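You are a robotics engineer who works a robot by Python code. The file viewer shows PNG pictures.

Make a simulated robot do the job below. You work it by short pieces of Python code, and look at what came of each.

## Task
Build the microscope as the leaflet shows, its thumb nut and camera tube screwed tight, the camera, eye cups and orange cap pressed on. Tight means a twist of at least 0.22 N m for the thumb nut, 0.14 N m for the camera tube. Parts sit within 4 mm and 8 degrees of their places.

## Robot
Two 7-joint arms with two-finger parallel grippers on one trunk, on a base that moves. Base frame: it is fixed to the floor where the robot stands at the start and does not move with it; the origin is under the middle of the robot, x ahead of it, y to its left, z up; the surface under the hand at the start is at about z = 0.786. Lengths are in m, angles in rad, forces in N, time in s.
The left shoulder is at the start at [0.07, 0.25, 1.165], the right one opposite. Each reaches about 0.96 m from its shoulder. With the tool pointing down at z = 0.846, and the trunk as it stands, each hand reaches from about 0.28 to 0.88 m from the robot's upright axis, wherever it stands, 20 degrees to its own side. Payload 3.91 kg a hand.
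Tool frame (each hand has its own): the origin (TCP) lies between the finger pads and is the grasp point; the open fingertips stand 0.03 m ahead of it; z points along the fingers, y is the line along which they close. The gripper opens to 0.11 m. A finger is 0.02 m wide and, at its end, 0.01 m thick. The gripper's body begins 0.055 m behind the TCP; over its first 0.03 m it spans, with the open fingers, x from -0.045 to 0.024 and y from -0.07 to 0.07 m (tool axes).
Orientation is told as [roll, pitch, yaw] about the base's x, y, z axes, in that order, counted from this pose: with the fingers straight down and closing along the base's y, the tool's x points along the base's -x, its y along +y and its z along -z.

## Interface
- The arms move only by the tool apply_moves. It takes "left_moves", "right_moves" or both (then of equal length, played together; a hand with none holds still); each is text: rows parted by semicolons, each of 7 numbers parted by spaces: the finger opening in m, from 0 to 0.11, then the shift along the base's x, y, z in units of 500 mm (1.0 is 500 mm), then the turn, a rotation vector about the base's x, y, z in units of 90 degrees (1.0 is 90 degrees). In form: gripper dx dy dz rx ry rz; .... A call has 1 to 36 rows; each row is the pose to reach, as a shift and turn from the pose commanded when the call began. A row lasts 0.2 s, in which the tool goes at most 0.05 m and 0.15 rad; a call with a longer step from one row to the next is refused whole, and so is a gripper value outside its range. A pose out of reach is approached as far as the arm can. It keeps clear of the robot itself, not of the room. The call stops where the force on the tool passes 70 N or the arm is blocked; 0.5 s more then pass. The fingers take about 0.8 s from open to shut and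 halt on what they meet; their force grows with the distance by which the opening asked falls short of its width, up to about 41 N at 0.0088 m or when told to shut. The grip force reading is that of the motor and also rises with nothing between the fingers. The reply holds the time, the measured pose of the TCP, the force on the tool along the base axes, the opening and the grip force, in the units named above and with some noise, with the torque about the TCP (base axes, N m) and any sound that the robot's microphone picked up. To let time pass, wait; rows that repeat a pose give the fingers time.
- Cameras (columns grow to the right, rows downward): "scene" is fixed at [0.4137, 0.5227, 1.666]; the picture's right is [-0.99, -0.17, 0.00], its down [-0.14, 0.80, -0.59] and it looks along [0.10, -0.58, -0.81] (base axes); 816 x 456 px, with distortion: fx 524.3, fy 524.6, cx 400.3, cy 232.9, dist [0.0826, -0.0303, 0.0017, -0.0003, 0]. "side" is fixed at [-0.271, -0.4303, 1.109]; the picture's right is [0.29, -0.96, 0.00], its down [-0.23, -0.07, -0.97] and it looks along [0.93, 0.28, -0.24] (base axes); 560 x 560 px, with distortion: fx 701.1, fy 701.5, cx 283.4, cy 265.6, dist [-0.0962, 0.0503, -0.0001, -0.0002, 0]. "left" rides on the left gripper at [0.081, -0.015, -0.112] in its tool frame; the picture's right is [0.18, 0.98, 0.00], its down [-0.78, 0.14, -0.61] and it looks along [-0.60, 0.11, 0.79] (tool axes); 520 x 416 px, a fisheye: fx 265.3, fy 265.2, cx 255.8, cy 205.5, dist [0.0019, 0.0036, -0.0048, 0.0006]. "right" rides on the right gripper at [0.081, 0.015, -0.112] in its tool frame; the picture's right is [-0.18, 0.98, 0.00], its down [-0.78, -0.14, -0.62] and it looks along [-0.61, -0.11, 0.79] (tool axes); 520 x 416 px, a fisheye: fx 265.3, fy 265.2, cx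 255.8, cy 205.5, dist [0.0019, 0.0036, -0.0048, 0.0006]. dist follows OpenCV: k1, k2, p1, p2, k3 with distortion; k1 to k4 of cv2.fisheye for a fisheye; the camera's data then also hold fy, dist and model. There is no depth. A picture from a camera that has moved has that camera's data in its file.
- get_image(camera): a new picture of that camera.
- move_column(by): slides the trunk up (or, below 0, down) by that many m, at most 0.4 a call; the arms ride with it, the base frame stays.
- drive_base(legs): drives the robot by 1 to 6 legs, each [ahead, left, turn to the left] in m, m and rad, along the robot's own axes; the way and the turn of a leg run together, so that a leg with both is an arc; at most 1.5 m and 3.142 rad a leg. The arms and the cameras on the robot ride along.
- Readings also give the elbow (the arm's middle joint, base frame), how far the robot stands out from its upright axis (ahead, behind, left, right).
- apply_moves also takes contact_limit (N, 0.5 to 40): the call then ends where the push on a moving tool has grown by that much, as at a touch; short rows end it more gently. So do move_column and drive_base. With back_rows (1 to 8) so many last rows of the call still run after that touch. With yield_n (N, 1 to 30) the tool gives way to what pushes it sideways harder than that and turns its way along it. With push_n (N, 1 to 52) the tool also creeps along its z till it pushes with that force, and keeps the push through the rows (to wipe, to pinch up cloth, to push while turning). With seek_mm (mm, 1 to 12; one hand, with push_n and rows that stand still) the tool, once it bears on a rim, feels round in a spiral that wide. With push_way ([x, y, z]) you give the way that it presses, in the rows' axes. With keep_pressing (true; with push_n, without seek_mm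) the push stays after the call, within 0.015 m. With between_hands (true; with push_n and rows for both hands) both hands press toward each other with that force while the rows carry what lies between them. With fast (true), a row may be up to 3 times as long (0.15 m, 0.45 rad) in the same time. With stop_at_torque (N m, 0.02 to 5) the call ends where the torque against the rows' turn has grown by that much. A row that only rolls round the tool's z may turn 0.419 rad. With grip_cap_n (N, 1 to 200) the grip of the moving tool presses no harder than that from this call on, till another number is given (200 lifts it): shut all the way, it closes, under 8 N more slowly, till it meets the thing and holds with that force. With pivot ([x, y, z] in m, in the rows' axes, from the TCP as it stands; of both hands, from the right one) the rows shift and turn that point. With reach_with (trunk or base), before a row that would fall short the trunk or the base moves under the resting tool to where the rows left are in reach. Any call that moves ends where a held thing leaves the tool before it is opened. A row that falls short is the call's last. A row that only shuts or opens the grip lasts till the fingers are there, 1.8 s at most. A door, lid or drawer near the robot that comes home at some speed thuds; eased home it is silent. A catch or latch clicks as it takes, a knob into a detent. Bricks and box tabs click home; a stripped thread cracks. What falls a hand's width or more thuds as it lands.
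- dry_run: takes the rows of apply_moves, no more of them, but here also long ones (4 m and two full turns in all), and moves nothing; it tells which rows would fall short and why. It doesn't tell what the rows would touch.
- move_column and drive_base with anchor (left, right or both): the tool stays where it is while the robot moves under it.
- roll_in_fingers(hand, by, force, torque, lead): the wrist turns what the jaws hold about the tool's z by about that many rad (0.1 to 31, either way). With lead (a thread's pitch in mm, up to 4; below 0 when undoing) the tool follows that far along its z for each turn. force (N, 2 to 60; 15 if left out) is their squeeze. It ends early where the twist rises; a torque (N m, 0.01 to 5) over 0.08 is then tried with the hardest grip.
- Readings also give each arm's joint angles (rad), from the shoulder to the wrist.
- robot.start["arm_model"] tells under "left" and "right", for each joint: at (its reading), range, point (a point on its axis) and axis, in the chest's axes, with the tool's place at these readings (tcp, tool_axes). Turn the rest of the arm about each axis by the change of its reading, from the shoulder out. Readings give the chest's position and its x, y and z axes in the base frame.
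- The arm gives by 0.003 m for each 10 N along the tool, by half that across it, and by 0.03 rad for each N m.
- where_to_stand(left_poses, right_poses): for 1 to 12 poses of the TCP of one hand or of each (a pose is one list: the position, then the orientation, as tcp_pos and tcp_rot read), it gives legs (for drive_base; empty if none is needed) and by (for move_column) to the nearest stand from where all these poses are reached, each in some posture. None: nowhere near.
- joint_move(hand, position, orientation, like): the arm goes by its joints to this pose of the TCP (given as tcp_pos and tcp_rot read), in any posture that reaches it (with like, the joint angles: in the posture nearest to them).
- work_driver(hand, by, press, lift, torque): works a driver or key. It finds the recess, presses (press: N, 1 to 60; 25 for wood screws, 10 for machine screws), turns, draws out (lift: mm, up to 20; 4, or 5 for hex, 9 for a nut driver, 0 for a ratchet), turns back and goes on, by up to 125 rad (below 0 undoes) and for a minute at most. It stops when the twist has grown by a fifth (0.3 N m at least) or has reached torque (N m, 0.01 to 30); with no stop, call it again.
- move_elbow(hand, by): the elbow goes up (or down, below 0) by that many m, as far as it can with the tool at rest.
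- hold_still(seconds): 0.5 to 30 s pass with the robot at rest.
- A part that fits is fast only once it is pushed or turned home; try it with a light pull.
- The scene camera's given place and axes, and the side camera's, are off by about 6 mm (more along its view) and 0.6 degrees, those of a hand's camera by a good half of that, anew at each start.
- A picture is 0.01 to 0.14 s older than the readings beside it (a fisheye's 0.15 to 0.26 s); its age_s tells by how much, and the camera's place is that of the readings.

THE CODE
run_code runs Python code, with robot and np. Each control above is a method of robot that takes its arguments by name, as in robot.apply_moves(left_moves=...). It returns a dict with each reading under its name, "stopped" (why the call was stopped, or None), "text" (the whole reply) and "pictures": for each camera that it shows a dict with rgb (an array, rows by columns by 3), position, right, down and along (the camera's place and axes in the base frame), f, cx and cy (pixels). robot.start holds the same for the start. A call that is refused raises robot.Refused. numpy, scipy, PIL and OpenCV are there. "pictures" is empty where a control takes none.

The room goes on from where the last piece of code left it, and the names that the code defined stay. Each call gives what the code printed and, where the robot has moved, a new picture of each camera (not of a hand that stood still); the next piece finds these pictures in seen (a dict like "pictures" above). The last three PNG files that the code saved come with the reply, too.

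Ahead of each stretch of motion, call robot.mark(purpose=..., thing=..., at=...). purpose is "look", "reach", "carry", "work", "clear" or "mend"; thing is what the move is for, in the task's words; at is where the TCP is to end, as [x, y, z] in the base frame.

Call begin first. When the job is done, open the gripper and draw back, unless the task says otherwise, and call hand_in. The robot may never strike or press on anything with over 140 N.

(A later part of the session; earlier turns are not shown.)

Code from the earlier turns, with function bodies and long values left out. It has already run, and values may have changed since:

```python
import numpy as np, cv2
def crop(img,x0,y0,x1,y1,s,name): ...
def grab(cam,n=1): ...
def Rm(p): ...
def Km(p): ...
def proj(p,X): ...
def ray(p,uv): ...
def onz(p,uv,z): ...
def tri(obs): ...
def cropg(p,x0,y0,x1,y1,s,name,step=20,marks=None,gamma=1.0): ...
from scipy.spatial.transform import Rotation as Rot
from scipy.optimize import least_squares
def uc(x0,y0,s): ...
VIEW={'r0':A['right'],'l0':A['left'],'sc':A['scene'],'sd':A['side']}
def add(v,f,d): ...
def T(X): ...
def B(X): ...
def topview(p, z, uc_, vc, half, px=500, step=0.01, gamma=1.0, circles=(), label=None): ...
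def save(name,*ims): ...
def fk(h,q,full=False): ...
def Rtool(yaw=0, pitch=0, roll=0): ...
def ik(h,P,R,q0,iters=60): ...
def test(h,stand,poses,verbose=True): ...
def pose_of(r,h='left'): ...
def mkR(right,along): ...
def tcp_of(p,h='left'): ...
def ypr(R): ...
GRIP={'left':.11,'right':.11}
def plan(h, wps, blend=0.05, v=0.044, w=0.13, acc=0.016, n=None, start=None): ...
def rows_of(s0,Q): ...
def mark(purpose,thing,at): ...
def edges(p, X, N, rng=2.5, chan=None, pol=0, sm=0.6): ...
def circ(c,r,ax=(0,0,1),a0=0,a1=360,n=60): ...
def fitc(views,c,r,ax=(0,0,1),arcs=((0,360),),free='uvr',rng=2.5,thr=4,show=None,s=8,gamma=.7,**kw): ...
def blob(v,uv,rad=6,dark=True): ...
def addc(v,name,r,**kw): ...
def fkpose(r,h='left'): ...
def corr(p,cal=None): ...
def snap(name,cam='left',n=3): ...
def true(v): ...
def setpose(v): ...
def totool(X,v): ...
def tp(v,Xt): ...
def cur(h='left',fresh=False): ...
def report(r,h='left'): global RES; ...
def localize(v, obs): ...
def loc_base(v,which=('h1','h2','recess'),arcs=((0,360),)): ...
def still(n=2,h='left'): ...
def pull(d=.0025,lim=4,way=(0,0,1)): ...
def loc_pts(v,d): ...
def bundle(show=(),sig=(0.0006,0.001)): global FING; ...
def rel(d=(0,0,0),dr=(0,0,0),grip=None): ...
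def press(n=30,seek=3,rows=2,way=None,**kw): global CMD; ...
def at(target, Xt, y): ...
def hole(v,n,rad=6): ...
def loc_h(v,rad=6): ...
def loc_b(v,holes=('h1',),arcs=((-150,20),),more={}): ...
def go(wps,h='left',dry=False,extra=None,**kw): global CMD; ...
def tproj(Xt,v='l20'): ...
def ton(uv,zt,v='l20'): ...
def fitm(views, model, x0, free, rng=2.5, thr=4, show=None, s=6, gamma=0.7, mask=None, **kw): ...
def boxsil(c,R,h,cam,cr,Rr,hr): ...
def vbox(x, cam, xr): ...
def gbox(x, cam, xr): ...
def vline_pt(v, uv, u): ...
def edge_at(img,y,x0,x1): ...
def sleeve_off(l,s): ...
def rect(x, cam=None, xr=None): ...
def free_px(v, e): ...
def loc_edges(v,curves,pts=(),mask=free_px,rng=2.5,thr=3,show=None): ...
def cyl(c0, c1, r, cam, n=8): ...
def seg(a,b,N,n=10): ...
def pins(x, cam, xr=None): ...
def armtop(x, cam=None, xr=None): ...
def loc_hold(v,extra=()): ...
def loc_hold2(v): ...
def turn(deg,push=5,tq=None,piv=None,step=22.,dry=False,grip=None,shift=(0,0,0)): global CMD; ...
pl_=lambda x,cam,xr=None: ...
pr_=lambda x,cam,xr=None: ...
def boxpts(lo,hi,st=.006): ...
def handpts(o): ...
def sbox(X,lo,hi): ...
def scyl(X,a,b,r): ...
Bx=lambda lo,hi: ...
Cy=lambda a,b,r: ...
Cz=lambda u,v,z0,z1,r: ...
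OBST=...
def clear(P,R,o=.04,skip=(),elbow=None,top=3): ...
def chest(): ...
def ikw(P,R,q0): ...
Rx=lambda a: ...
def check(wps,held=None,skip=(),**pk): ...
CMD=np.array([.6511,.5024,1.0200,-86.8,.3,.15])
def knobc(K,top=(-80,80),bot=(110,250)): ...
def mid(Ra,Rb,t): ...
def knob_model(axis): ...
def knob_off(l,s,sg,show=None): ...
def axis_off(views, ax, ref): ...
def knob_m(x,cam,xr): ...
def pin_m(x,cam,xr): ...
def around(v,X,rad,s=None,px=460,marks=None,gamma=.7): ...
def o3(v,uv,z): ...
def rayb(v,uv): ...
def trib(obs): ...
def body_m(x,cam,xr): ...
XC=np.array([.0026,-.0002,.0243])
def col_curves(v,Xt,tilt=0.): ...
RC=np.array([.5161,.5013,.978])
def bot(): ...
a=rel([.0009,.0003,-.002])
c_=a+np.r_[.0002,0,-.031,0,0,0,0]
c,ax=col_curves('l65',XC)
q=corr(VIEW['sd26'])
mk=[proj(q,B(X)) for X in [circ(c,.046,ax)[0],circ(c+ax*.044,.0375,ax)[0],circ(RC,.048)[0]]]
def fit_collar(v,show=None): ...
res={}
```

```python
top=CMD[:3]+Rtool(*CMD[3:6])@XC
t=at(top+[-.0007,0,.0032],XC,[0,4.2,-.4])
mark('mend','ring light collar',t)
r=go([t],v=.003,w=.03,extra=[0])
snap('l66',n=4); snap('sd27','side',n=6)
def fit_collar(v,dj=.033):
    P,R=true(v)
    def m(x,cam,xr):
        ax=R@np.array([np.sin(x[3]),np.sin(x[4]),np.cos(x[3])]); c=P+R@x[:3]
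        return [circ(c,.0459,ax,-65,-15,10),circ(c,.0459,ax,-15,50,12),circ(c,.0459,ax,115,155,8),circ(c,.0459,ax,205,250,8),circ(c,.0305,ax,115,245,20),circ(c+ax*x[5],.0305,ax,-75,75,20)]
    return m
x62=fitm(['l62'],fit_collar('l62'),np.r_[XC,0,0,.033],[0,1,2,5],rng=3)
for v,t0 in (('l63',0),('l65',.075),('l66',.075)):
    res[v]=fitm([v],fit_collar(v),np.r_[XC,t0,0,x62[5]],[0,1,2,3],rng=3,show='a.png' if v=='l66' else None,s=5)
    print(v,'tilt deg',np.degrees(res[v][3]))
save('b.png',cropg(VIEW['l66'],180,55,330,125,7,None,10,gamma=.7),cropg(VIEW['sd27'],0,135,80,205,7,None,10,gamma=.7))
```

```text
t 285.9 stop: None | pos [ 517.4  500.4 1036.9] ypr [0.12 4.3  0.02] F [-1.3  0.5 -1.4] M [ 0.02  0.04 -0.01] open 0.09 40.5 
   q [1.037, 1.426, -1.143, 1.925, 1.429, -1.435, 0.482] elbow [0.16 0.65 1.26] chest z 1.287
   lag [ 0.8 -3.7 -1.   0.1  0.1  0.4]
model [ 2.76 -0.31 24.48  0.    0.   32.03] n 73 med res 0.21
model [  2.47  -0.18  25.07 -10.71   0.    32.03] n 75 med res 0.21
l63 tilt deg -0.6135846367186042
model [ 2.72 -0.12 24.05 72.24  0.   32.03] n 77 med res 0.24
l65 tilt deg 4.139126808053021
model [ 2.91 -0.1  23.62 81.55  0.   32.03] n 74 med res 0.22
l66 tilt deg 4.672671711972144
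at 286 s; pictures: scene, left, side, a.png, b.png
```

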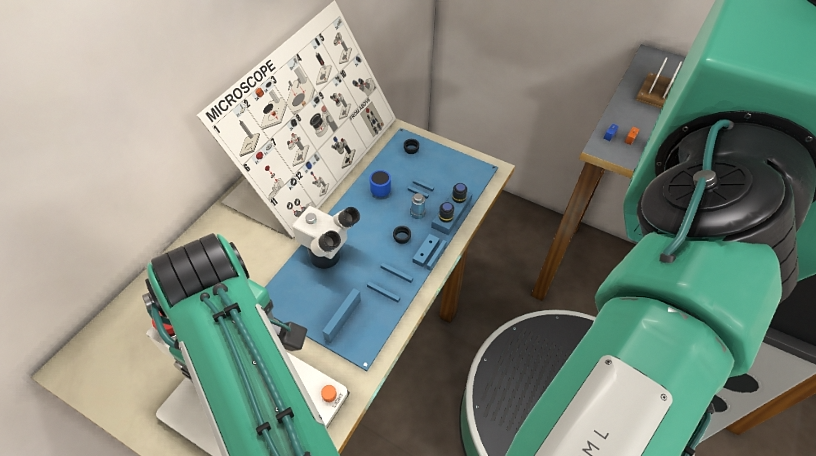

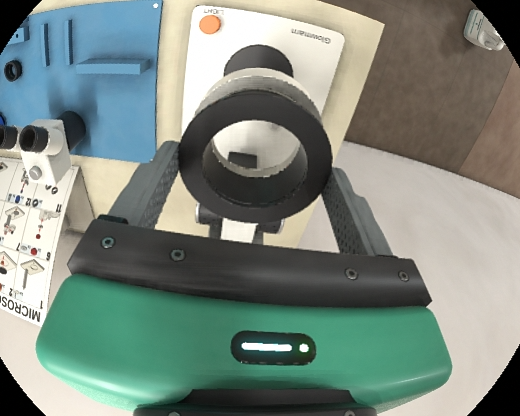

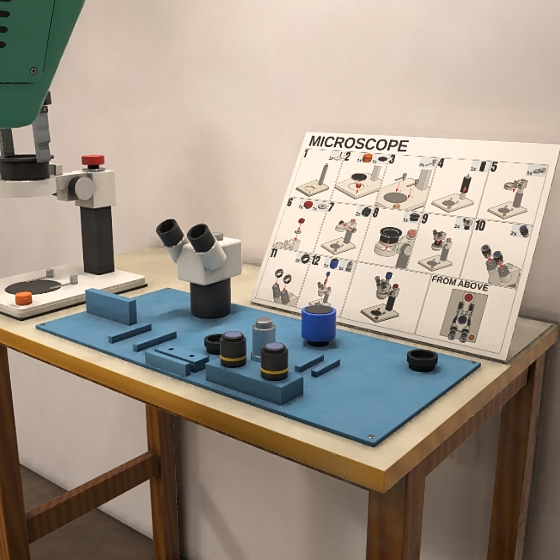

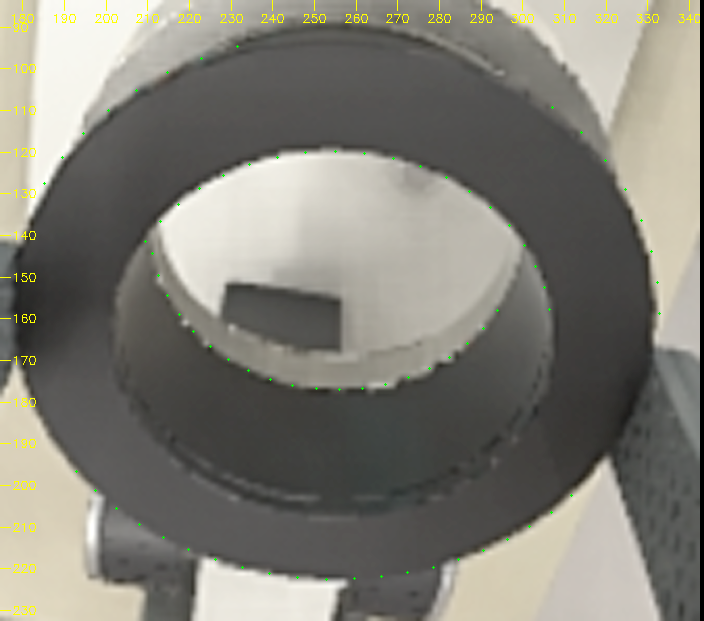

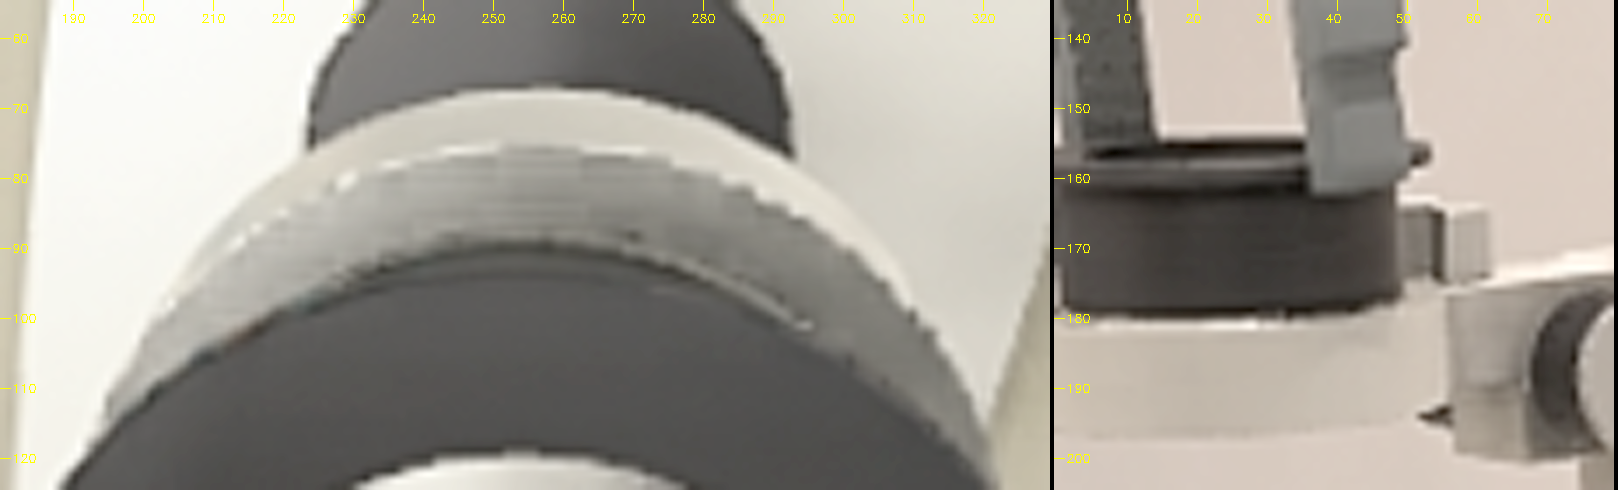

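```python
XC2=np.array([.0028,-.0001,.0238])
def ftop(): 
    c=cur(); return c[:3]+Rtool(*c[3:6])@XC2
a=rel([-.0002,0,-.003]); c_=a+np.r_[0,0,-.033,0,0,0,0]
mark('carry','ring light collar',c_)
r=go([a,c_],v=.008,acc=.003,blend=.0005,contact_limit=6)
print(np.round((ftop()-RC)*1000,1))
```

```text
t 287.0 stop: stopped in row 3 (left hand): the force on the tool changed by as much as was asked; the commanded pose now lies on the row's line, as far along as the tool got | pos [ 516.8  501.8 1035.9] ypr [ 0.1   4.24 -0.  ] F [ 0.1 -0.6 -1.6] M [ 0.05 -0.02  0.02] open 0.0899 40.2 
   q [1.03, 1.428, -1.14, 1.925, 1.429, -1.429, 0.48] elbow [0.16 0.65 1.26] chest z 1.2868
   > stopped in row 3 (left hand): the force on the tool changed by as much as was asked; the commanded pose now lies on the row's line, as far along as the tool got
[-0.3  0.4 34. ]
at 287 s; pictures: scene, side
```

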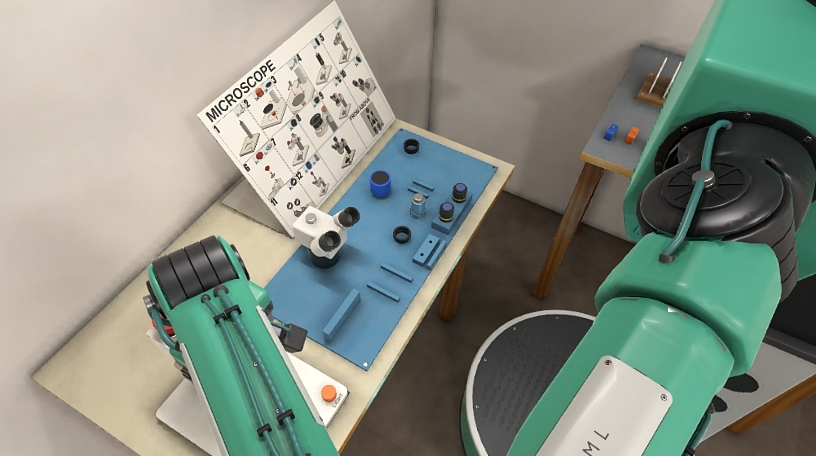

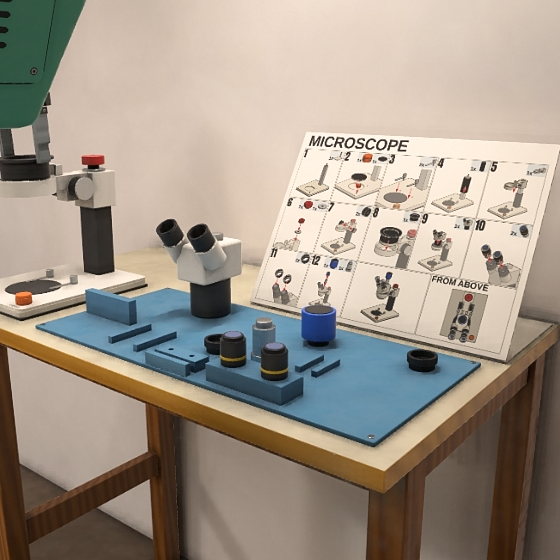

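```python
snap('l67',n=6); snap('sd28','side',n=6)
for v in ('l65','l66','l67'):
    x=fitm([v],fit_collar(v),np.r_[XC2,.08,0,.032],[0,1,2,3,4],rng=2.5)
    P,R=true(v); ax=R@np.array([np.sin(x[3]),np.sin(x[4]),np.cos(x[3])]); c=P+R@x[:3]
    o1=fitc([v],RC+[.001,0,-.024],.048,free='uv',rng=3,arcs=((135,225),))
    o2=fitc([v],RC+[.001,0,0],.0475,free='uvr',rng=2.5,arcs=((110,250),),thr=2,show='a.png' if v=='l67' else None)
    print(v,'axis',np.round(ax,3),'junction centre',np.round((c+ax*.032)*1000,2))
save('b.png',cropg(VIEW['l67'],185,60,325,125,11,None,10,gamma=.6))
```

```text
model [ 2.64 -0.2  24.2  72.41  5.71 32.  ] n 78 med res 0.20
circle [518.17 501.6  954.    48.  ] n 16 med res 0.20
circle [517.22 501.57 978.    46.82] n 26 med res 0.29
l65 axis [-0.066  0.017 -0.998] junction centre [515.4  501.37 978.34]
model [ 2.87 -0.17 23.71 80.58  3.99 32.  ] n 75 med res 0.21
circle [518.84 501.48 954.    48.  ] n 16 med res 0.10
circle [517.47 501.64 978.    46.68] n 25 med res 0.21
l66 axis [-0.004  0.004 -1.   ] junction centre [516.23 500.32 981.  ]
model [ 2.52 -0.08 24.6  45.84 -0.28 32.  ] n 76 med res 0.21
circle [517.45 502.27 954.    48.  ] n 17 med res 0.10
circle [516.39 502.3  978.    46.76] n 26 med res 0.29
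l67 axis [ 0.029 -0.    -1.   ] junction centre [517.11 501.68 979.22]
at 287 s; pictures: a.png, b.png
```

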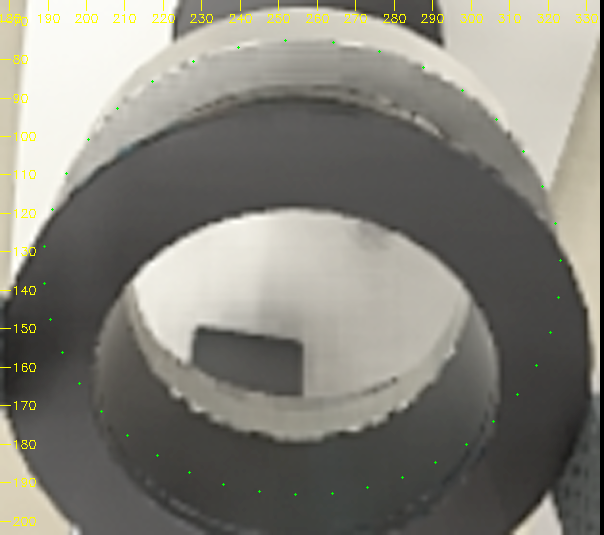

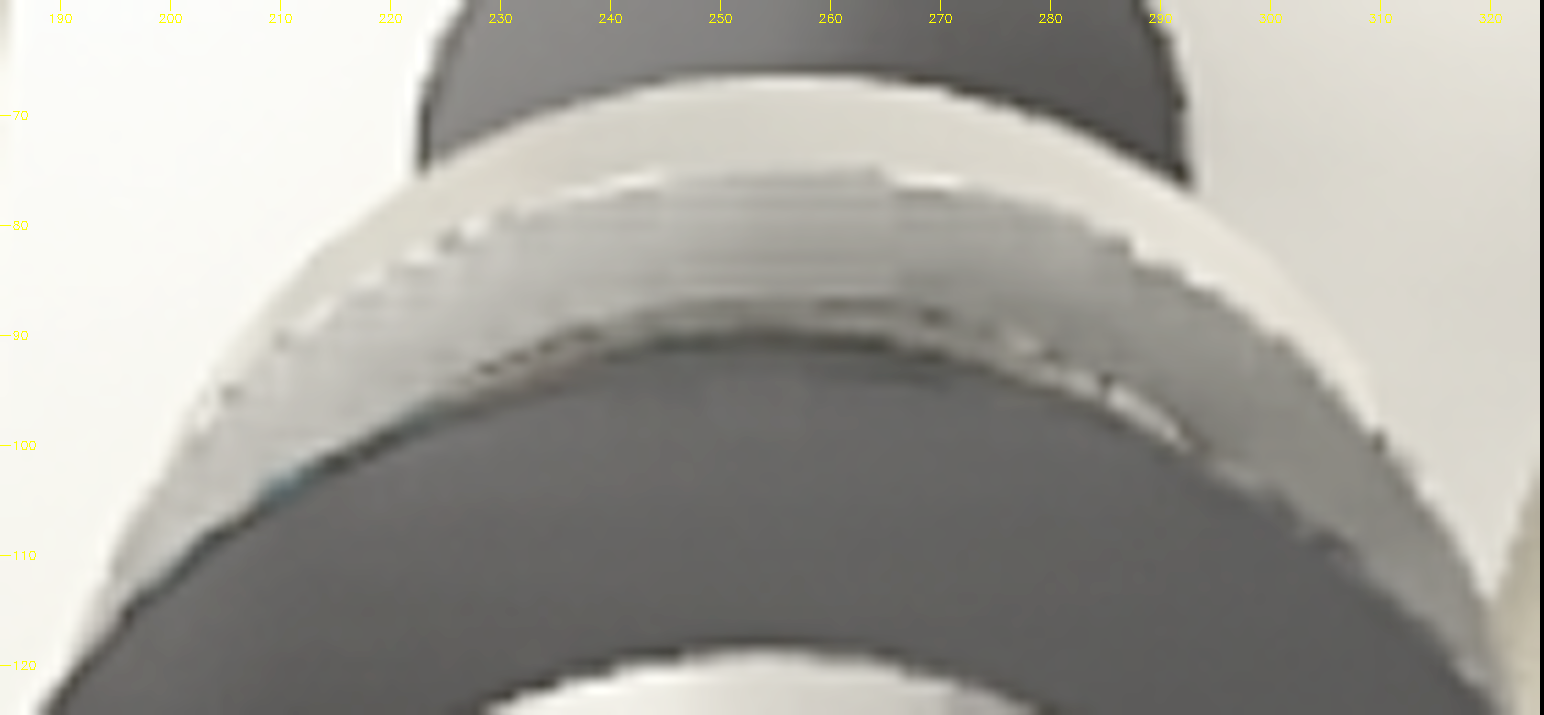

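```python
print(CMD)
XJ=np.array([.00399,-.0001,.0566]); J=CMD[:3]+Rtool(*CMD[3:6])@XJ
y1=CMD[3:6]+[0,-.5,0]; y2=CMD[3:6]+[0,-1.6,0]
w1=at(J+[-.0014,.0006,0],XJ,y1); w2=at(J+[-.0014,.0006,-.002],XJ,y2); w3=w2+np.r_[0,0,-.005,0,0,0]
mark('mend','ring light collar',w3)
r=go([w1,w2,w3],v=.0016,w=.012,acc=.001,blend=.0004,contact_limit=5)
snap('l68',n=5)
def coll_off(v,t0=.046):
    x=fitm([v],fit_collar(v),np.r_[XC2,t0,0,.032],[0,1,2,3,4],rng=2.5)
    P,R=true(v); ax=R@np.array([np.sin(x[3]),np.sin(x[4]),np.cos(x[3])]); c=P+R@x[:3]
    o2=fitc([v],RC+[.0005,.0005,0],.0468,free='uv',rng=2.5,arcs=((115,245),),thr=2)
    print(v,'axis',np.round(ax,3),'junction - ring',np.round((c+ax*.032-o2[:3])*1000,2)); return x
x=coll_off('l68')
```

```text
[ 0.5165  0.5041  1.036   0.      4.2    -0.4   ]
t 288.9 stop: None | pos [ 517.2  503.5 1028.3] ypr [0.11 2.97 0.01] F [ 1.3 -0.5 -1. ] M [ 0.   -0.06 -0.01] open 0.0899 40.6 
   q [1.021, 1.417, -1.145, 1.909, 1.431, -1.438, 0.473] elbow [0.17 0.65 1.25] chest z 1.287
   lag [ 0.6 -1.2 -0.7  0.1  0.4  0.4]
model [ 2.49 -0.19 24.58 44.71 -0.93 32.  ] n 76 med res 0.28
circle [516.75 503.24 978.    46.8 ] n 25 med res 0.19
l68 axis [ 0.007 -0.001 -1.   ] junction - ring [-0.51  0.03 -6.42]
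at 289 s; pictures: scene, left, side
```

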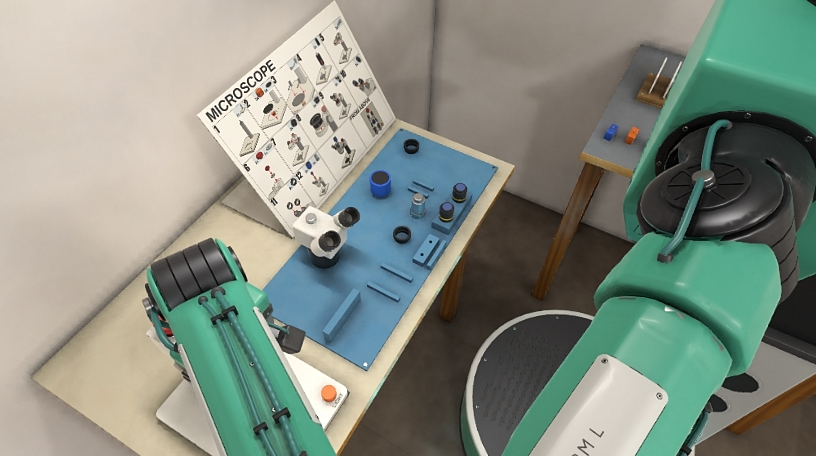

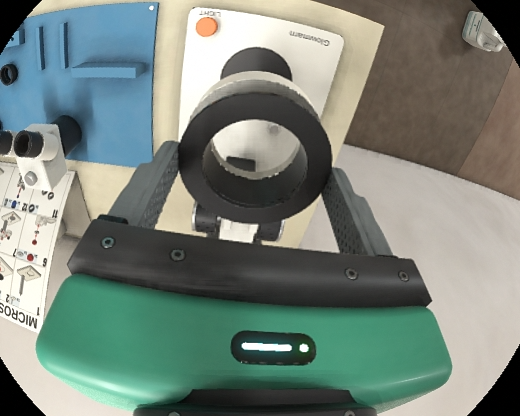

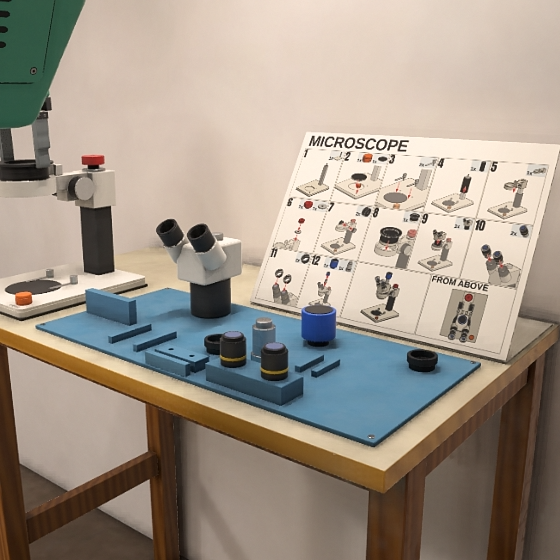

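```python
c_=rel([.0004,0,-.025])
mark('carry','ring light collar',c_)
r=go([c_],v=.005,acc=.003,contact_limit=6)
XC2=np.array([.0025,-.0002,.0246])
print(np.round((ftop()-RC)*1000,1))
snap('sd29','side',n=6)
save('b.png',cropg(VIEW['sd29'],0,145,80,215,9,None,10,gamma=.7))
```

```text
t 290.7 stop: stopped in row 6 (left hand): the force on the tool changed by as much as was asked; the commanded pose now lies on the row's line, as far along as the tool got | pos [ 517.3  501.4 1008.1] ypr [0.14 2.89 0.14] F [-0.1 -0.3  0. ] M [ 0.02 -0.03 -0.04] open 0.0899 40.6 
   q [0.99, 1.403, -1.157, 1.895, 1.407, -1.403, 0.476] elbow [0.17 0.65 1.25] chest z 1.2869
   > stopped in row 6 (left hand): the force on the tool changed by as much as was asked; the commanded pose now lies on the row's line, as far along as the tool got
[-0.1  0.   5.4]
at 291 s; pictures: scene, left, side, b.png
```

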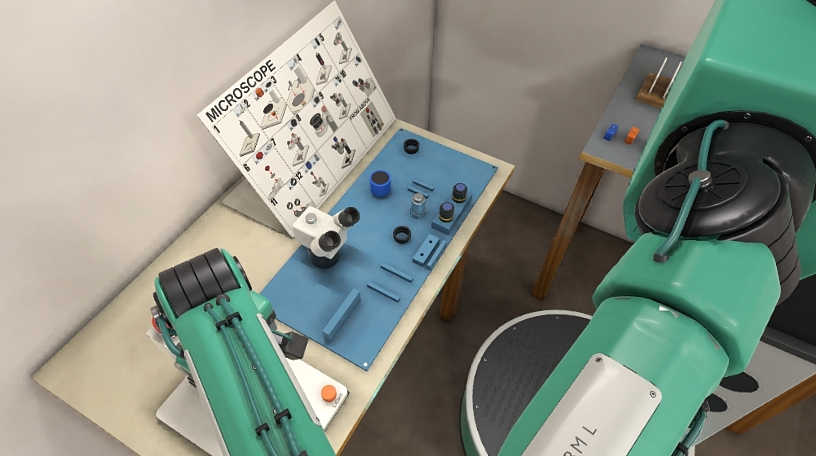

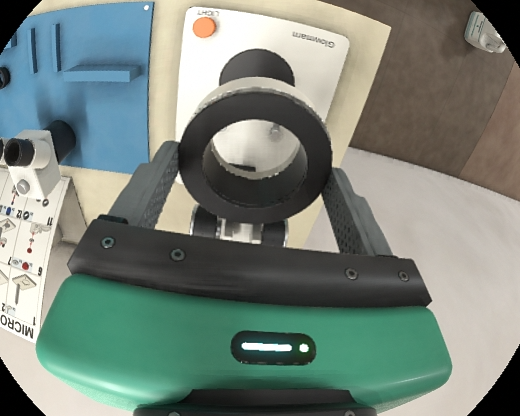

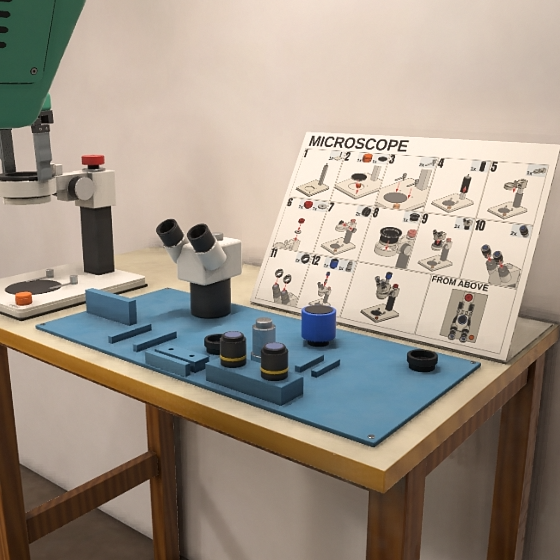

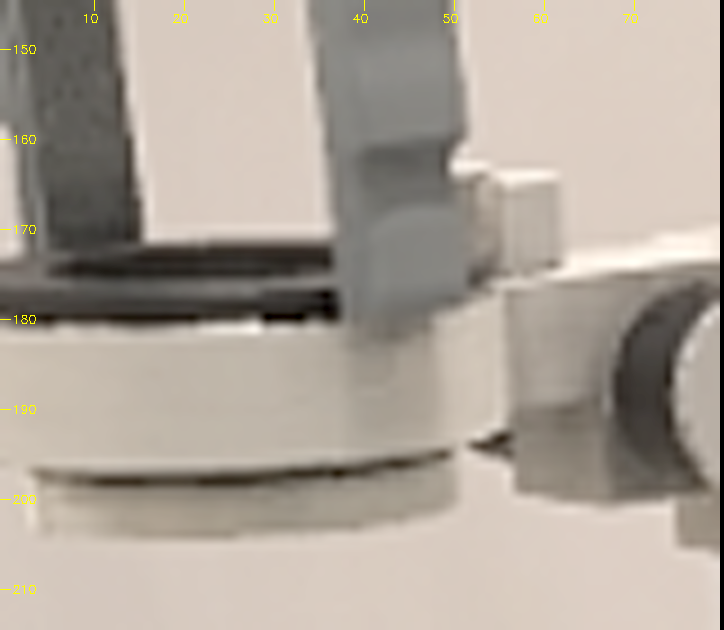

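```python
snap('l69',n=4)
hc=np.array([.62,.205,.865])
save('a.png',*[around(v,hc,.095,px=620) for v in ('sd25','sc28')])
save('b.png',*[around(v,hc,.095,px=620) for v in ('l1','l69')])
save('c.png',*[around(v,hc,.095,px=620) for v in ('l61','l28')])
```

```text
sd25 [157 197] [256 324] 4.88
sc28 [282 200] [366 272] 7.38
l1 [96  0] [262 141] 3.73
l69 [ 0 95] [ 85 209] 5.44
l61 [294   0] [520 182] 2.74
l28 [0 0] [255 313] 1.98
at 291 s; pictures: a.png, b.png, c.png
```

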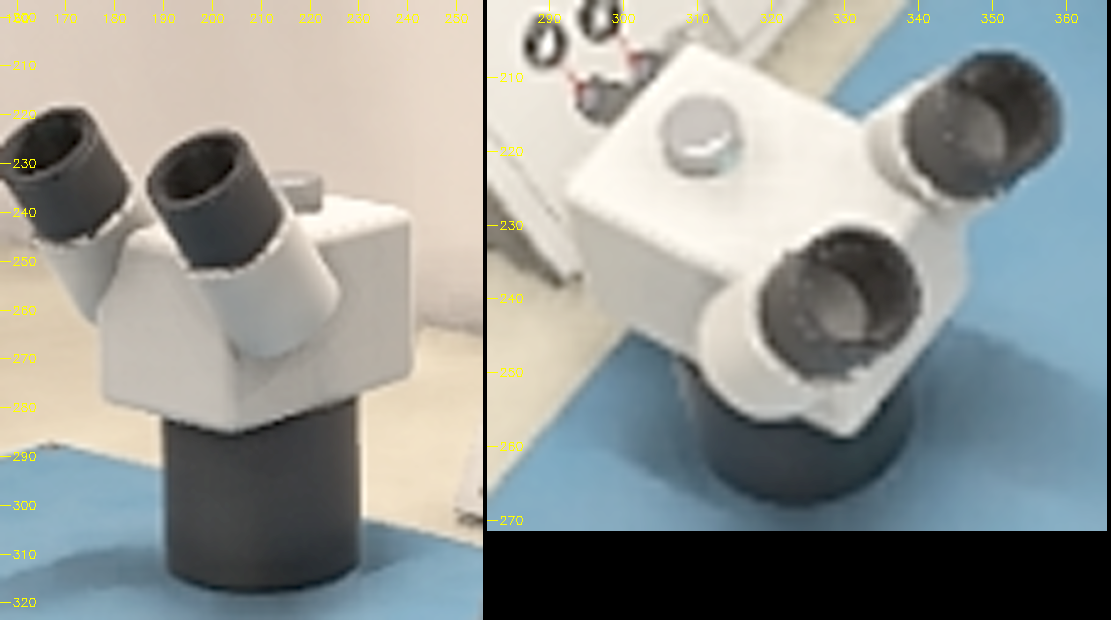

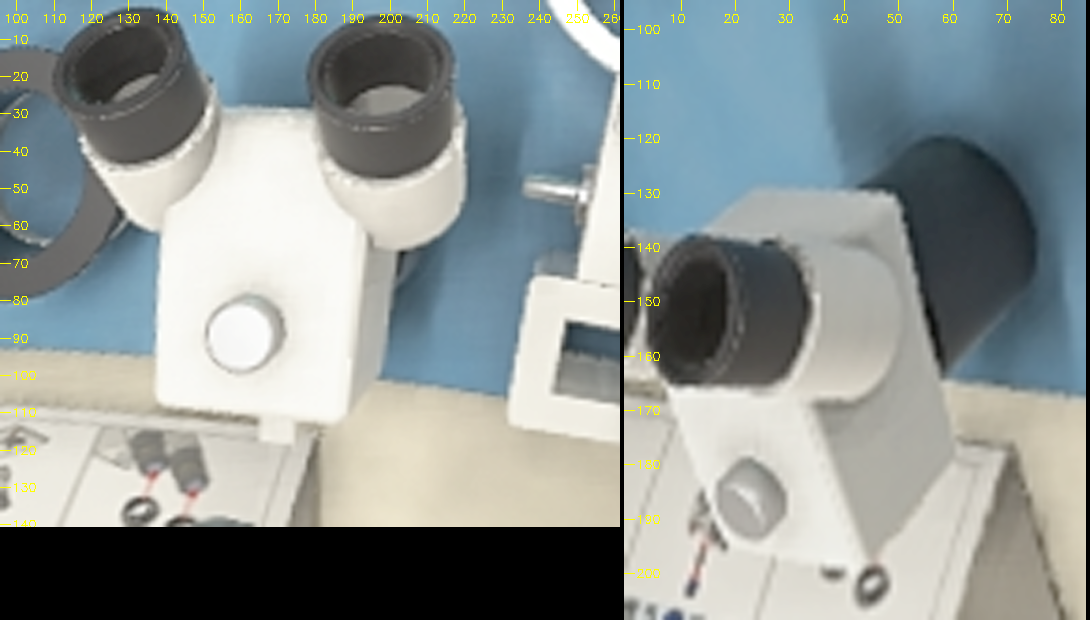

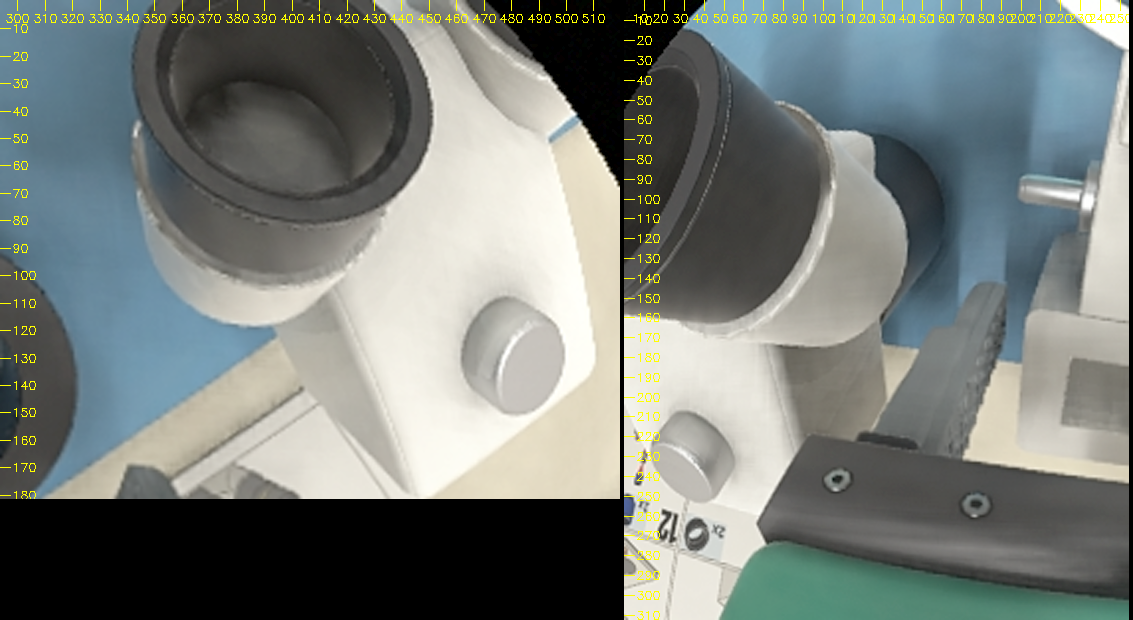

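```python
U1=uc(157,197,4.88); U2=uc(282,200,7.38); U3=uc(96,0,3.73); U4=uc(0,95,5.44); U5=uc(294,0,2.74)
print('rearRtop'); trib([('sd25',U1(411,210)),('sc28',U2(695-487,41)),('l1',U3(157,405)),('l61',U5(415,500))])
print('rearLtop'); trib([('sc28',U2(567-487,187)),('l1',U3(350,424)),('l61',U5(597,362)),('l69',U4(868-624,570))])
print('frontRbot'); trib([('sd25',U1(235,433)),('sc28',U2(968-487,282))])
print('frontLbot'); trib([('sd25',U1(103,401)),('sc28',U2(850-487,438)),('l69',U4(897-624,193))])
print('rearLbot'); trib([('sc28',U2(583-487,287)),('l69',U4(956-624,462))])
print('port'); Pp=trib([('sd25',U1(297,178)),('sc28',U2(700-487,128)),('l1',U3(241,339)),('l61',U5(527,371))])
print('tR'); tR=trib([('sd25',U1(197,167)),('sc28',U2(1003-487,108)),('l1',U3(118,74))])
print('tL'); tL=trib([('sd25',U1(45,143)),('sc28',U2(858-487,285)),('l1',U3(382,72)),('l69',U4(691-624,309))])
```

```text
rearRtop
[666.5 177.4 894.6] [[0.2, 0.1], [-0.5, -0.2], [-0.4, -0.7], [0.2, -1.2]]
rearLtop
[666.1 233.1 894.5] [[-1.0, 0.4], [-1.5, -0.8], [-0.6, -1.8], [-0.4, 0.6]]
frontRbot
[587.2 176.5 841.9] [[0.2, -0.2], [0.1, 0.2]]
frontLbot
[586.3 231.6 841.8] [[-0.3, 0.3], [0.0, -0.0], [-0.2, 0.3]]
rearLbot
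[674.1 226.3 838.9] [[0.5, 0.0], [0.3, 0.5]]
port
[643.6 204.6 904.6] [[-0.6, 0.2], [-0.5, -0.6], [-0.8, 0.5], [-1.1, -2.8]]
tR
[572.7 174.  922.5] [[0.7, 0.1], [-0.8, 0.2], [-0.4, -1.9]]
tL
[571.1 235.8 922.4] [[-0.0, 0.1], [-0.1, 0.8], [-1.3, -0.8], [-0.1, 1.0]]
at 291 s; pictures: none, as the robot has not moved
```

```python
HN='u v z0 yaw rf zb zt w ur uf up rp zp tu tv tz tilt ro ri'.split()
H0=dict(u=.620,v=.2045,z0=.7856,yaw=0,rf=.0295,zb=.8415,zt=.8955,w=.0285,ur=.047,uf=-.034,up=.0235,rp=.0105,zp=.9045,tu=-.048,tv=.031,tz=.9225,tilt=.0524,ro=.0165,ri=.0125)
def head_parts(h,cam,hr=None):
    hr=hr or h
    def fr(h):
        R=Rot.from_euler('z',h['yaw']*10).as_matrix(); O=np.array([h['u'],h['v'],0]); return R,O
    R,O=fr(h); W=lambda a:O+R@np.array(a,float); out={}
    def facing(c,ax):
        ax=np.array(ax,float); d=cam-c; e1=np.array([1.,0,0])-ax*ax[0]; e1/=np.linalg.norm(e1); e2=np.cross(ax,e1); return np.degrees(np.arctan2(d@e2,d@e1))
    a=facing(np.array([hr['u'],hr['v'],.8]),(0,0,1))
    out['footb']=[circ(W([0,0,h['z0']]),h['rf'],(0,0,1),a-75,a+75,24)]
    out['foots']=cyl(W([0,0,h['z0']+.003]),W([0,0,h['z0']+.022]),h['rf'],cam,8)
    out['port']=[circ(W([h['up'],0,h['zp']]),h['rp'],n=24)]
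    ax=R@np.array([-np.sin(h['tilt']*10),0,np.cos(h['tilt']*10)])
    for s,k in((-1,'R'),(1,'L')):
        c=W([h['tu'],s*h['tv'],h['tz']])
        out['mo'+k]=[circ(c,h['ro'],ax,n=40)]; out['mi'+k]=[circ(c,h['ri'],ax,n=40)]
        out['ts'+k]=cyl(c-ax*.003,c-ax*.019,h['ro'],cam,8)
        out['top'+k]=[seg(W([.012,s*h['w'],h['zt']]),W([h['ur']-.004,s*h['w'],h['zt']]),R@[0,s,0])]
        out['bot'+k]=[seg(W([h['uf']+.004,s*h['w'],h['zb']]),W([h['ur']-.004,s*h['w'],h['zb']]),R@[0,s,0],14)]
        out['rv'+k]=[seg(W([h['ur'],s*h['w'],h['zb']+.004]),W([h['ur'],s*h['w'],h['zt']-.004]),R@[.7,s*.7,0])]
    out['rear']=[seg(W([h['ur'],-h['w']+.004,h['zt']]),W([h['ur'],h['w']-.004,h['zt']]),R@[1,0,0])]
    out['fbot']=[seg(W([h['uf'],-h['w']+.004,h['zb']]),W([h['uf'],h['w']-.004,h['zb']]),R@[-1,0,0])]
    return out
USE={'sd25':'footb foots moR moL tsR tsL botR fbot rvR'.split(),'sc28':'footb port moR tsR topR rear rvL fbot botL'.split(),
     'l1':'port moR moL miR miL tsR tsL topR rear'.split(),'l61':'port moR miR tsR rear topL'.split(),'l69':'footb foots port moL tsL botL fbot rvL'.split(),'l64':'footb foots moL moR tsL botL fbot rvL'.split()}
def fit_head(h0,USE,free,show=None,rng=2.5,dpose=.0008):
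    h=dict(h0); vs=list(USE); D={v:np.zeros(3) for v in vs}; Q={v:corr(VIEW[v]) for v in vs}; C={v:T(Q[v]['position']) for v in vs}
    for it in range(4):
        hr=dict(h); E={v:[edges(VIEW[v],X+D[v],N,rng=rng if it<2 else 1.5) for k in USE[v] for X,N in head_parts(h,C[v])[k]] for v in vs}
        def res(y):
            g=dict(h); g.update(zip(free,y)); d=y[len(free):].reshape(-1,3); r=[]
            for v,dv in zip(vs,d):
                P=head_parts(g,C[v],hr); cur_=[c for k in USE[v] for c in P[k]]
                r+=[(((proj(Q[v],B(X+dv))-e)*n).sum(1))[gg>4]/.4 for (X,N),(e,n,gg) in zip(cur_,E[v])]
            r=np.concatenate(r); return np.r_[np.sign(r)*np.sqrt(np.log1p(r*r)),d.ravel()/dpose]
        o=least_squares(res,np.r_[[h[k] for k in free],np.concatenate([D[v] for v in vs])]+1e-8,x_scale=1e-3)
        h.update(zip(free,o.x)); D=dict(zip(vs,o.x[len(free):].reshape(-1,3)))
    print({k:round(h[k]*1000,1) if k not in('yaw','tilt') else round(np.degrees(h[k]*10),2) for k in h}); print({v:np.round(D[v]*1000,1).tolist() for v in vs})
    if show:
        ims=[]
        for v in vs:
            uv=np.vstack([proj(Q[v],B(X+D[v])) for k in USE[v] for X,N in head_parts(h,C[v])[k]]); lo=np.maximum((uv.min(0)-8).astype(int),0); hi=np.minimum((uv.max(0)+9).astype(int),VIEW[v]['rgb'].shape[1::-1])
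            ims.append(cropg(VIEW[v],*lo,*hi,520/(hi-lo).max(),None,20,marks=[uv],gamma=.7))
        save('a.png',*ims[:3])
        if len(ims)>3: save('b.png',*ims[3:])
    return h,D
HD,D_=fit_head(H0,USE,[k for k in HN if k!='z0'],show=True,rng=3)
```

```text
{'u': 626.4, 'v': 204.9, 'z0': 785.6, 'yaw': 0.1, 'rf': 29.0, 'zb': 841.2, 'zt': 895.2, 'w': 27.2, 'ur': 40.3, 'uf': -40.1, 'up': 15.6, 'rp': 9.2, 'zp': 906.5, 'tu': -55.4, 'tv': 31.1, 'tz': 922.1, 'tilt': 32.83, 'ro': 15.7, 'ri': 12.8}
{'sd25': [0.3, 0.4, 0.6], 'sc28': [0.1, -0.0, -0.2], 'l1': [-0.4, 0.2, 1.3], 'l61': [0.9, -0.5, 0.5], 'l69': [-0.3, -0.7, 0.1], 'l64': [-0.6, 0.6, -0.5]}
at 291 s; pictures: a.png, b.png
```

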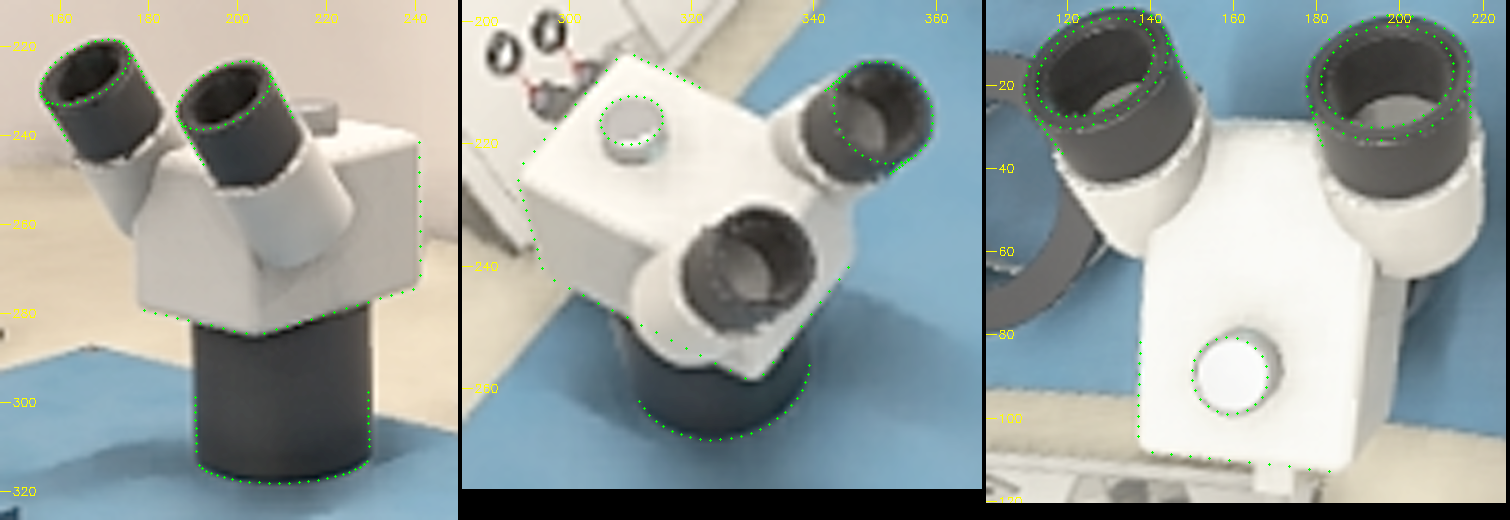

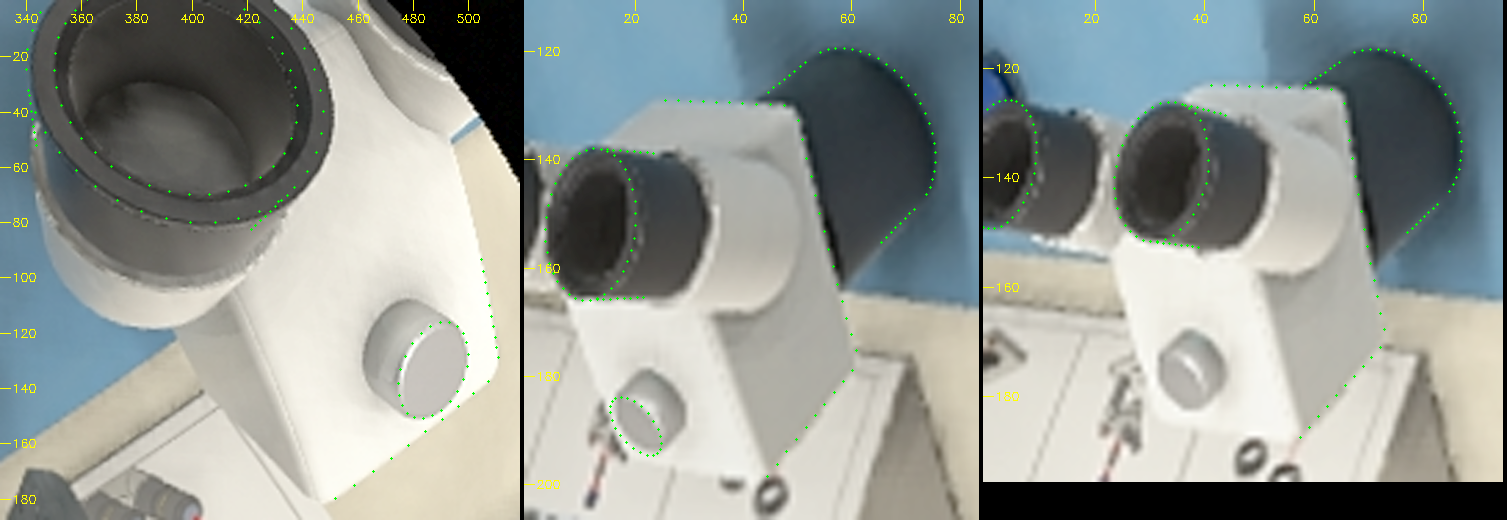

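```python
tb=np.array([.678,.205,.85])
vs=[]
for v,p in VIEW.items():
    if p['cam']=='left' and v not in('l0',):
        q=corr(p); c=T(q['position']); uv=proj(q,B(tb))[0]
        if 5<uv[0]<515 and 5<uv[1]<215 and c[0]>.53: vs.append(v); print(v,np.round(c,2),np.round(uv))
save('a.png',*[around(v,tb,.03,px=380) for v in vs[:4]])
lg=np.array([.572,.502,.99])
save('b.png',*[around(v,lg,.03,px=500) for v in ('l57','sc27','sd24')])
```

```text
l1 [0.57 0.28 1.15] [173. 107.]
l30 [0.56 0.49 1.16] [ 44. 103.]
l31 [0.56 0.49 1.16] [ 45. 105.]
l32 [0.56 0.49 1.09] [ 16. 124.]
l35 [0.57 0.49 1.19] [56. 92.]
l36 [0.57 0.49 1.14] [ 39. 101.]
l37 [0.57 0.49 1.14] [ 36. 103.]
l38 [0.57 0.49 1.12] [ 27. 108.]
l44 [0.73 0.52 1.14] [460. 148.]
l46 [0.72 0.53 1.13] [444. 177.]
l61 [0.55 0.14 1.  ] [444. 135.]
l62 [0.55 0.14 0.96] [471. 158.]
l1 [149  83] [198 131] 7.76
l30 [30 83] [ 60 122] 9.74
l31 [31 85] [ 60 124] 9.74
l32 [  1 102] [ 32 146] 8.64
l57 [185  10] [284  88] 5.05
sc27 [196 329] [231 367] 13.16
sd24 [ 38 148] [ 70 186] 13.16
at 291 s; pictures: a.png, b.png
```

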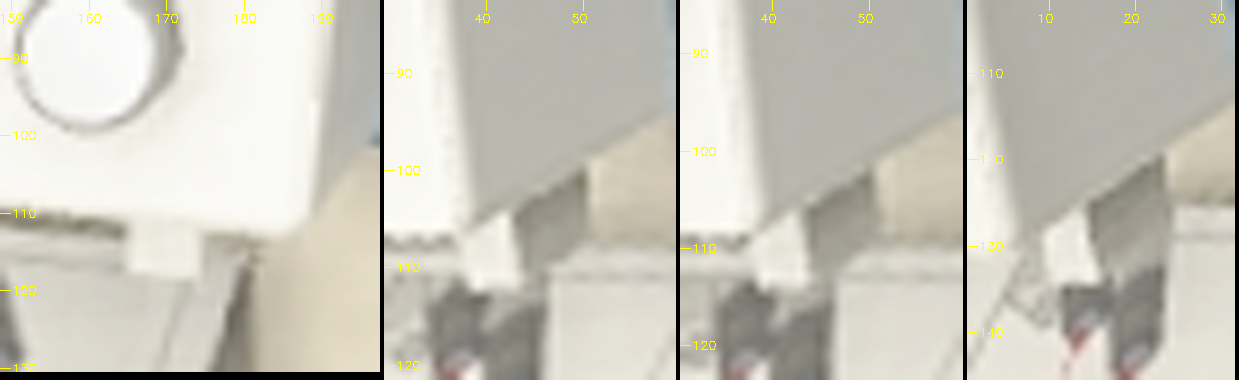

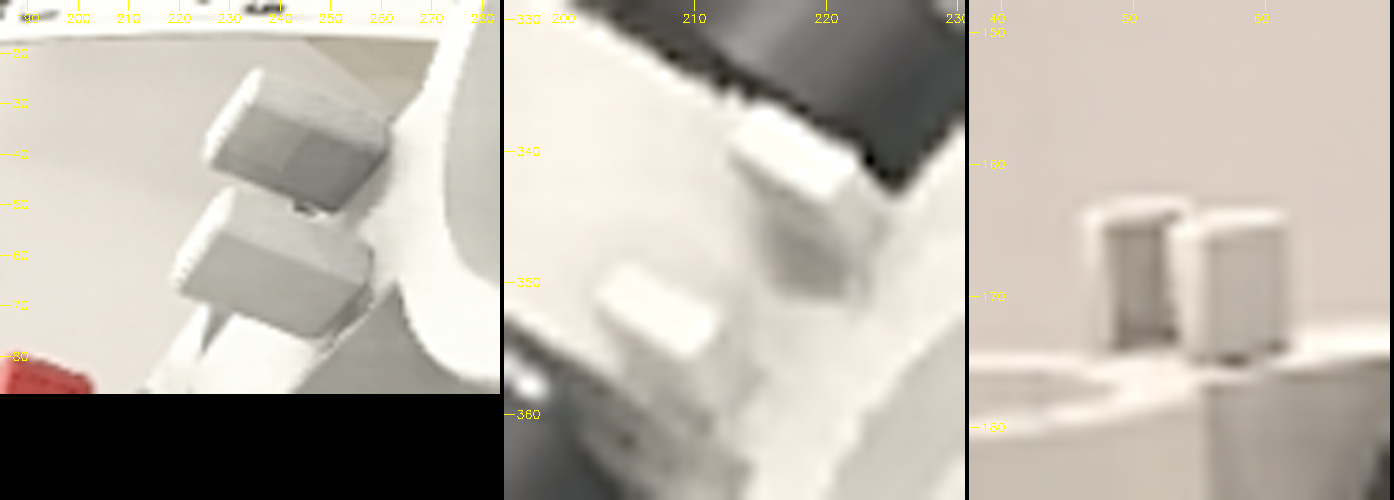

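```python
hO=np.array([HD['u'],HD['v'],0])
OBST['collar']=Cz(.5163,.5015,.938,.983,.046)
OBST['head']=Bx(hO+[-.040,-.0275,.841],hO+[.040,.0275,.8955]); OBST['foot']=Cz(hO[0],hO[1],.7856,.841,.0295); OBST['port']=Cz(hO[0]+.016,hO[1],.895,.907,.0095)
ta=np.array([-np.sin(np.radians(32)),0,np.cos(np.radians(32))])
for s,k in((-1,'tR'),(1,'tL')):
    m_=hO+[-.0554,s*.031,.9222]; OBST[k]=Cy(m_,m_-ta*.056,.017)
gH=np.r_[hO[0]+.010,hO[1],.880,.1,10,0]; zt=Rtool(*gH[3:])[:,2]
G0=GRIP['left']; GRIP['left']=.102; RES['left_opening']=.102
wps=[np.r_[CMD[:3]+[0,0,.06],CMD[3:],.1],np.r_[gH[:3]-zt*.16+[0,.02,0],gH[3:],.078],np.r_[gH[:3]-zt*.09,gH[3:],.074],np.r_[gH[:3]-zt*.012,gH[3:],.072]]
pk=dict(blend=[.035,.06,.03],acc=.012)
check(wps,skip=('collar','ring'),**pk); Q=go(wps,dry=True,**pk); GRIP['left']=G0
print(clear(gH[:3],Rtool(*gH[3:]),.056,skip=('head',),top=6))
```

```text
15 rows, joint margin 0.52 [(9, 'finger', 'head', 14), (10, 'finger', 'tL', 14), (34, 'finger', 'tR', 10), (37, 'finger', 'arm', 3), (63, 'finger', 'knobL', 0), (63, 'finger', 'knobR', 4)] end q [ 1.3  0.7 -1.7  1.7  1.1 -1.2  1.1]
15 rows; every row is in reach
[(8, 'finger', 'foot'), (10, 'finger', 'tL'), (10, 'finger', 'tR'), (14, 'body', 'tL'), (15, 'body', 'tR'), (20, 'finger', 'port')]
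at 291 s; pictures: scene, side
```

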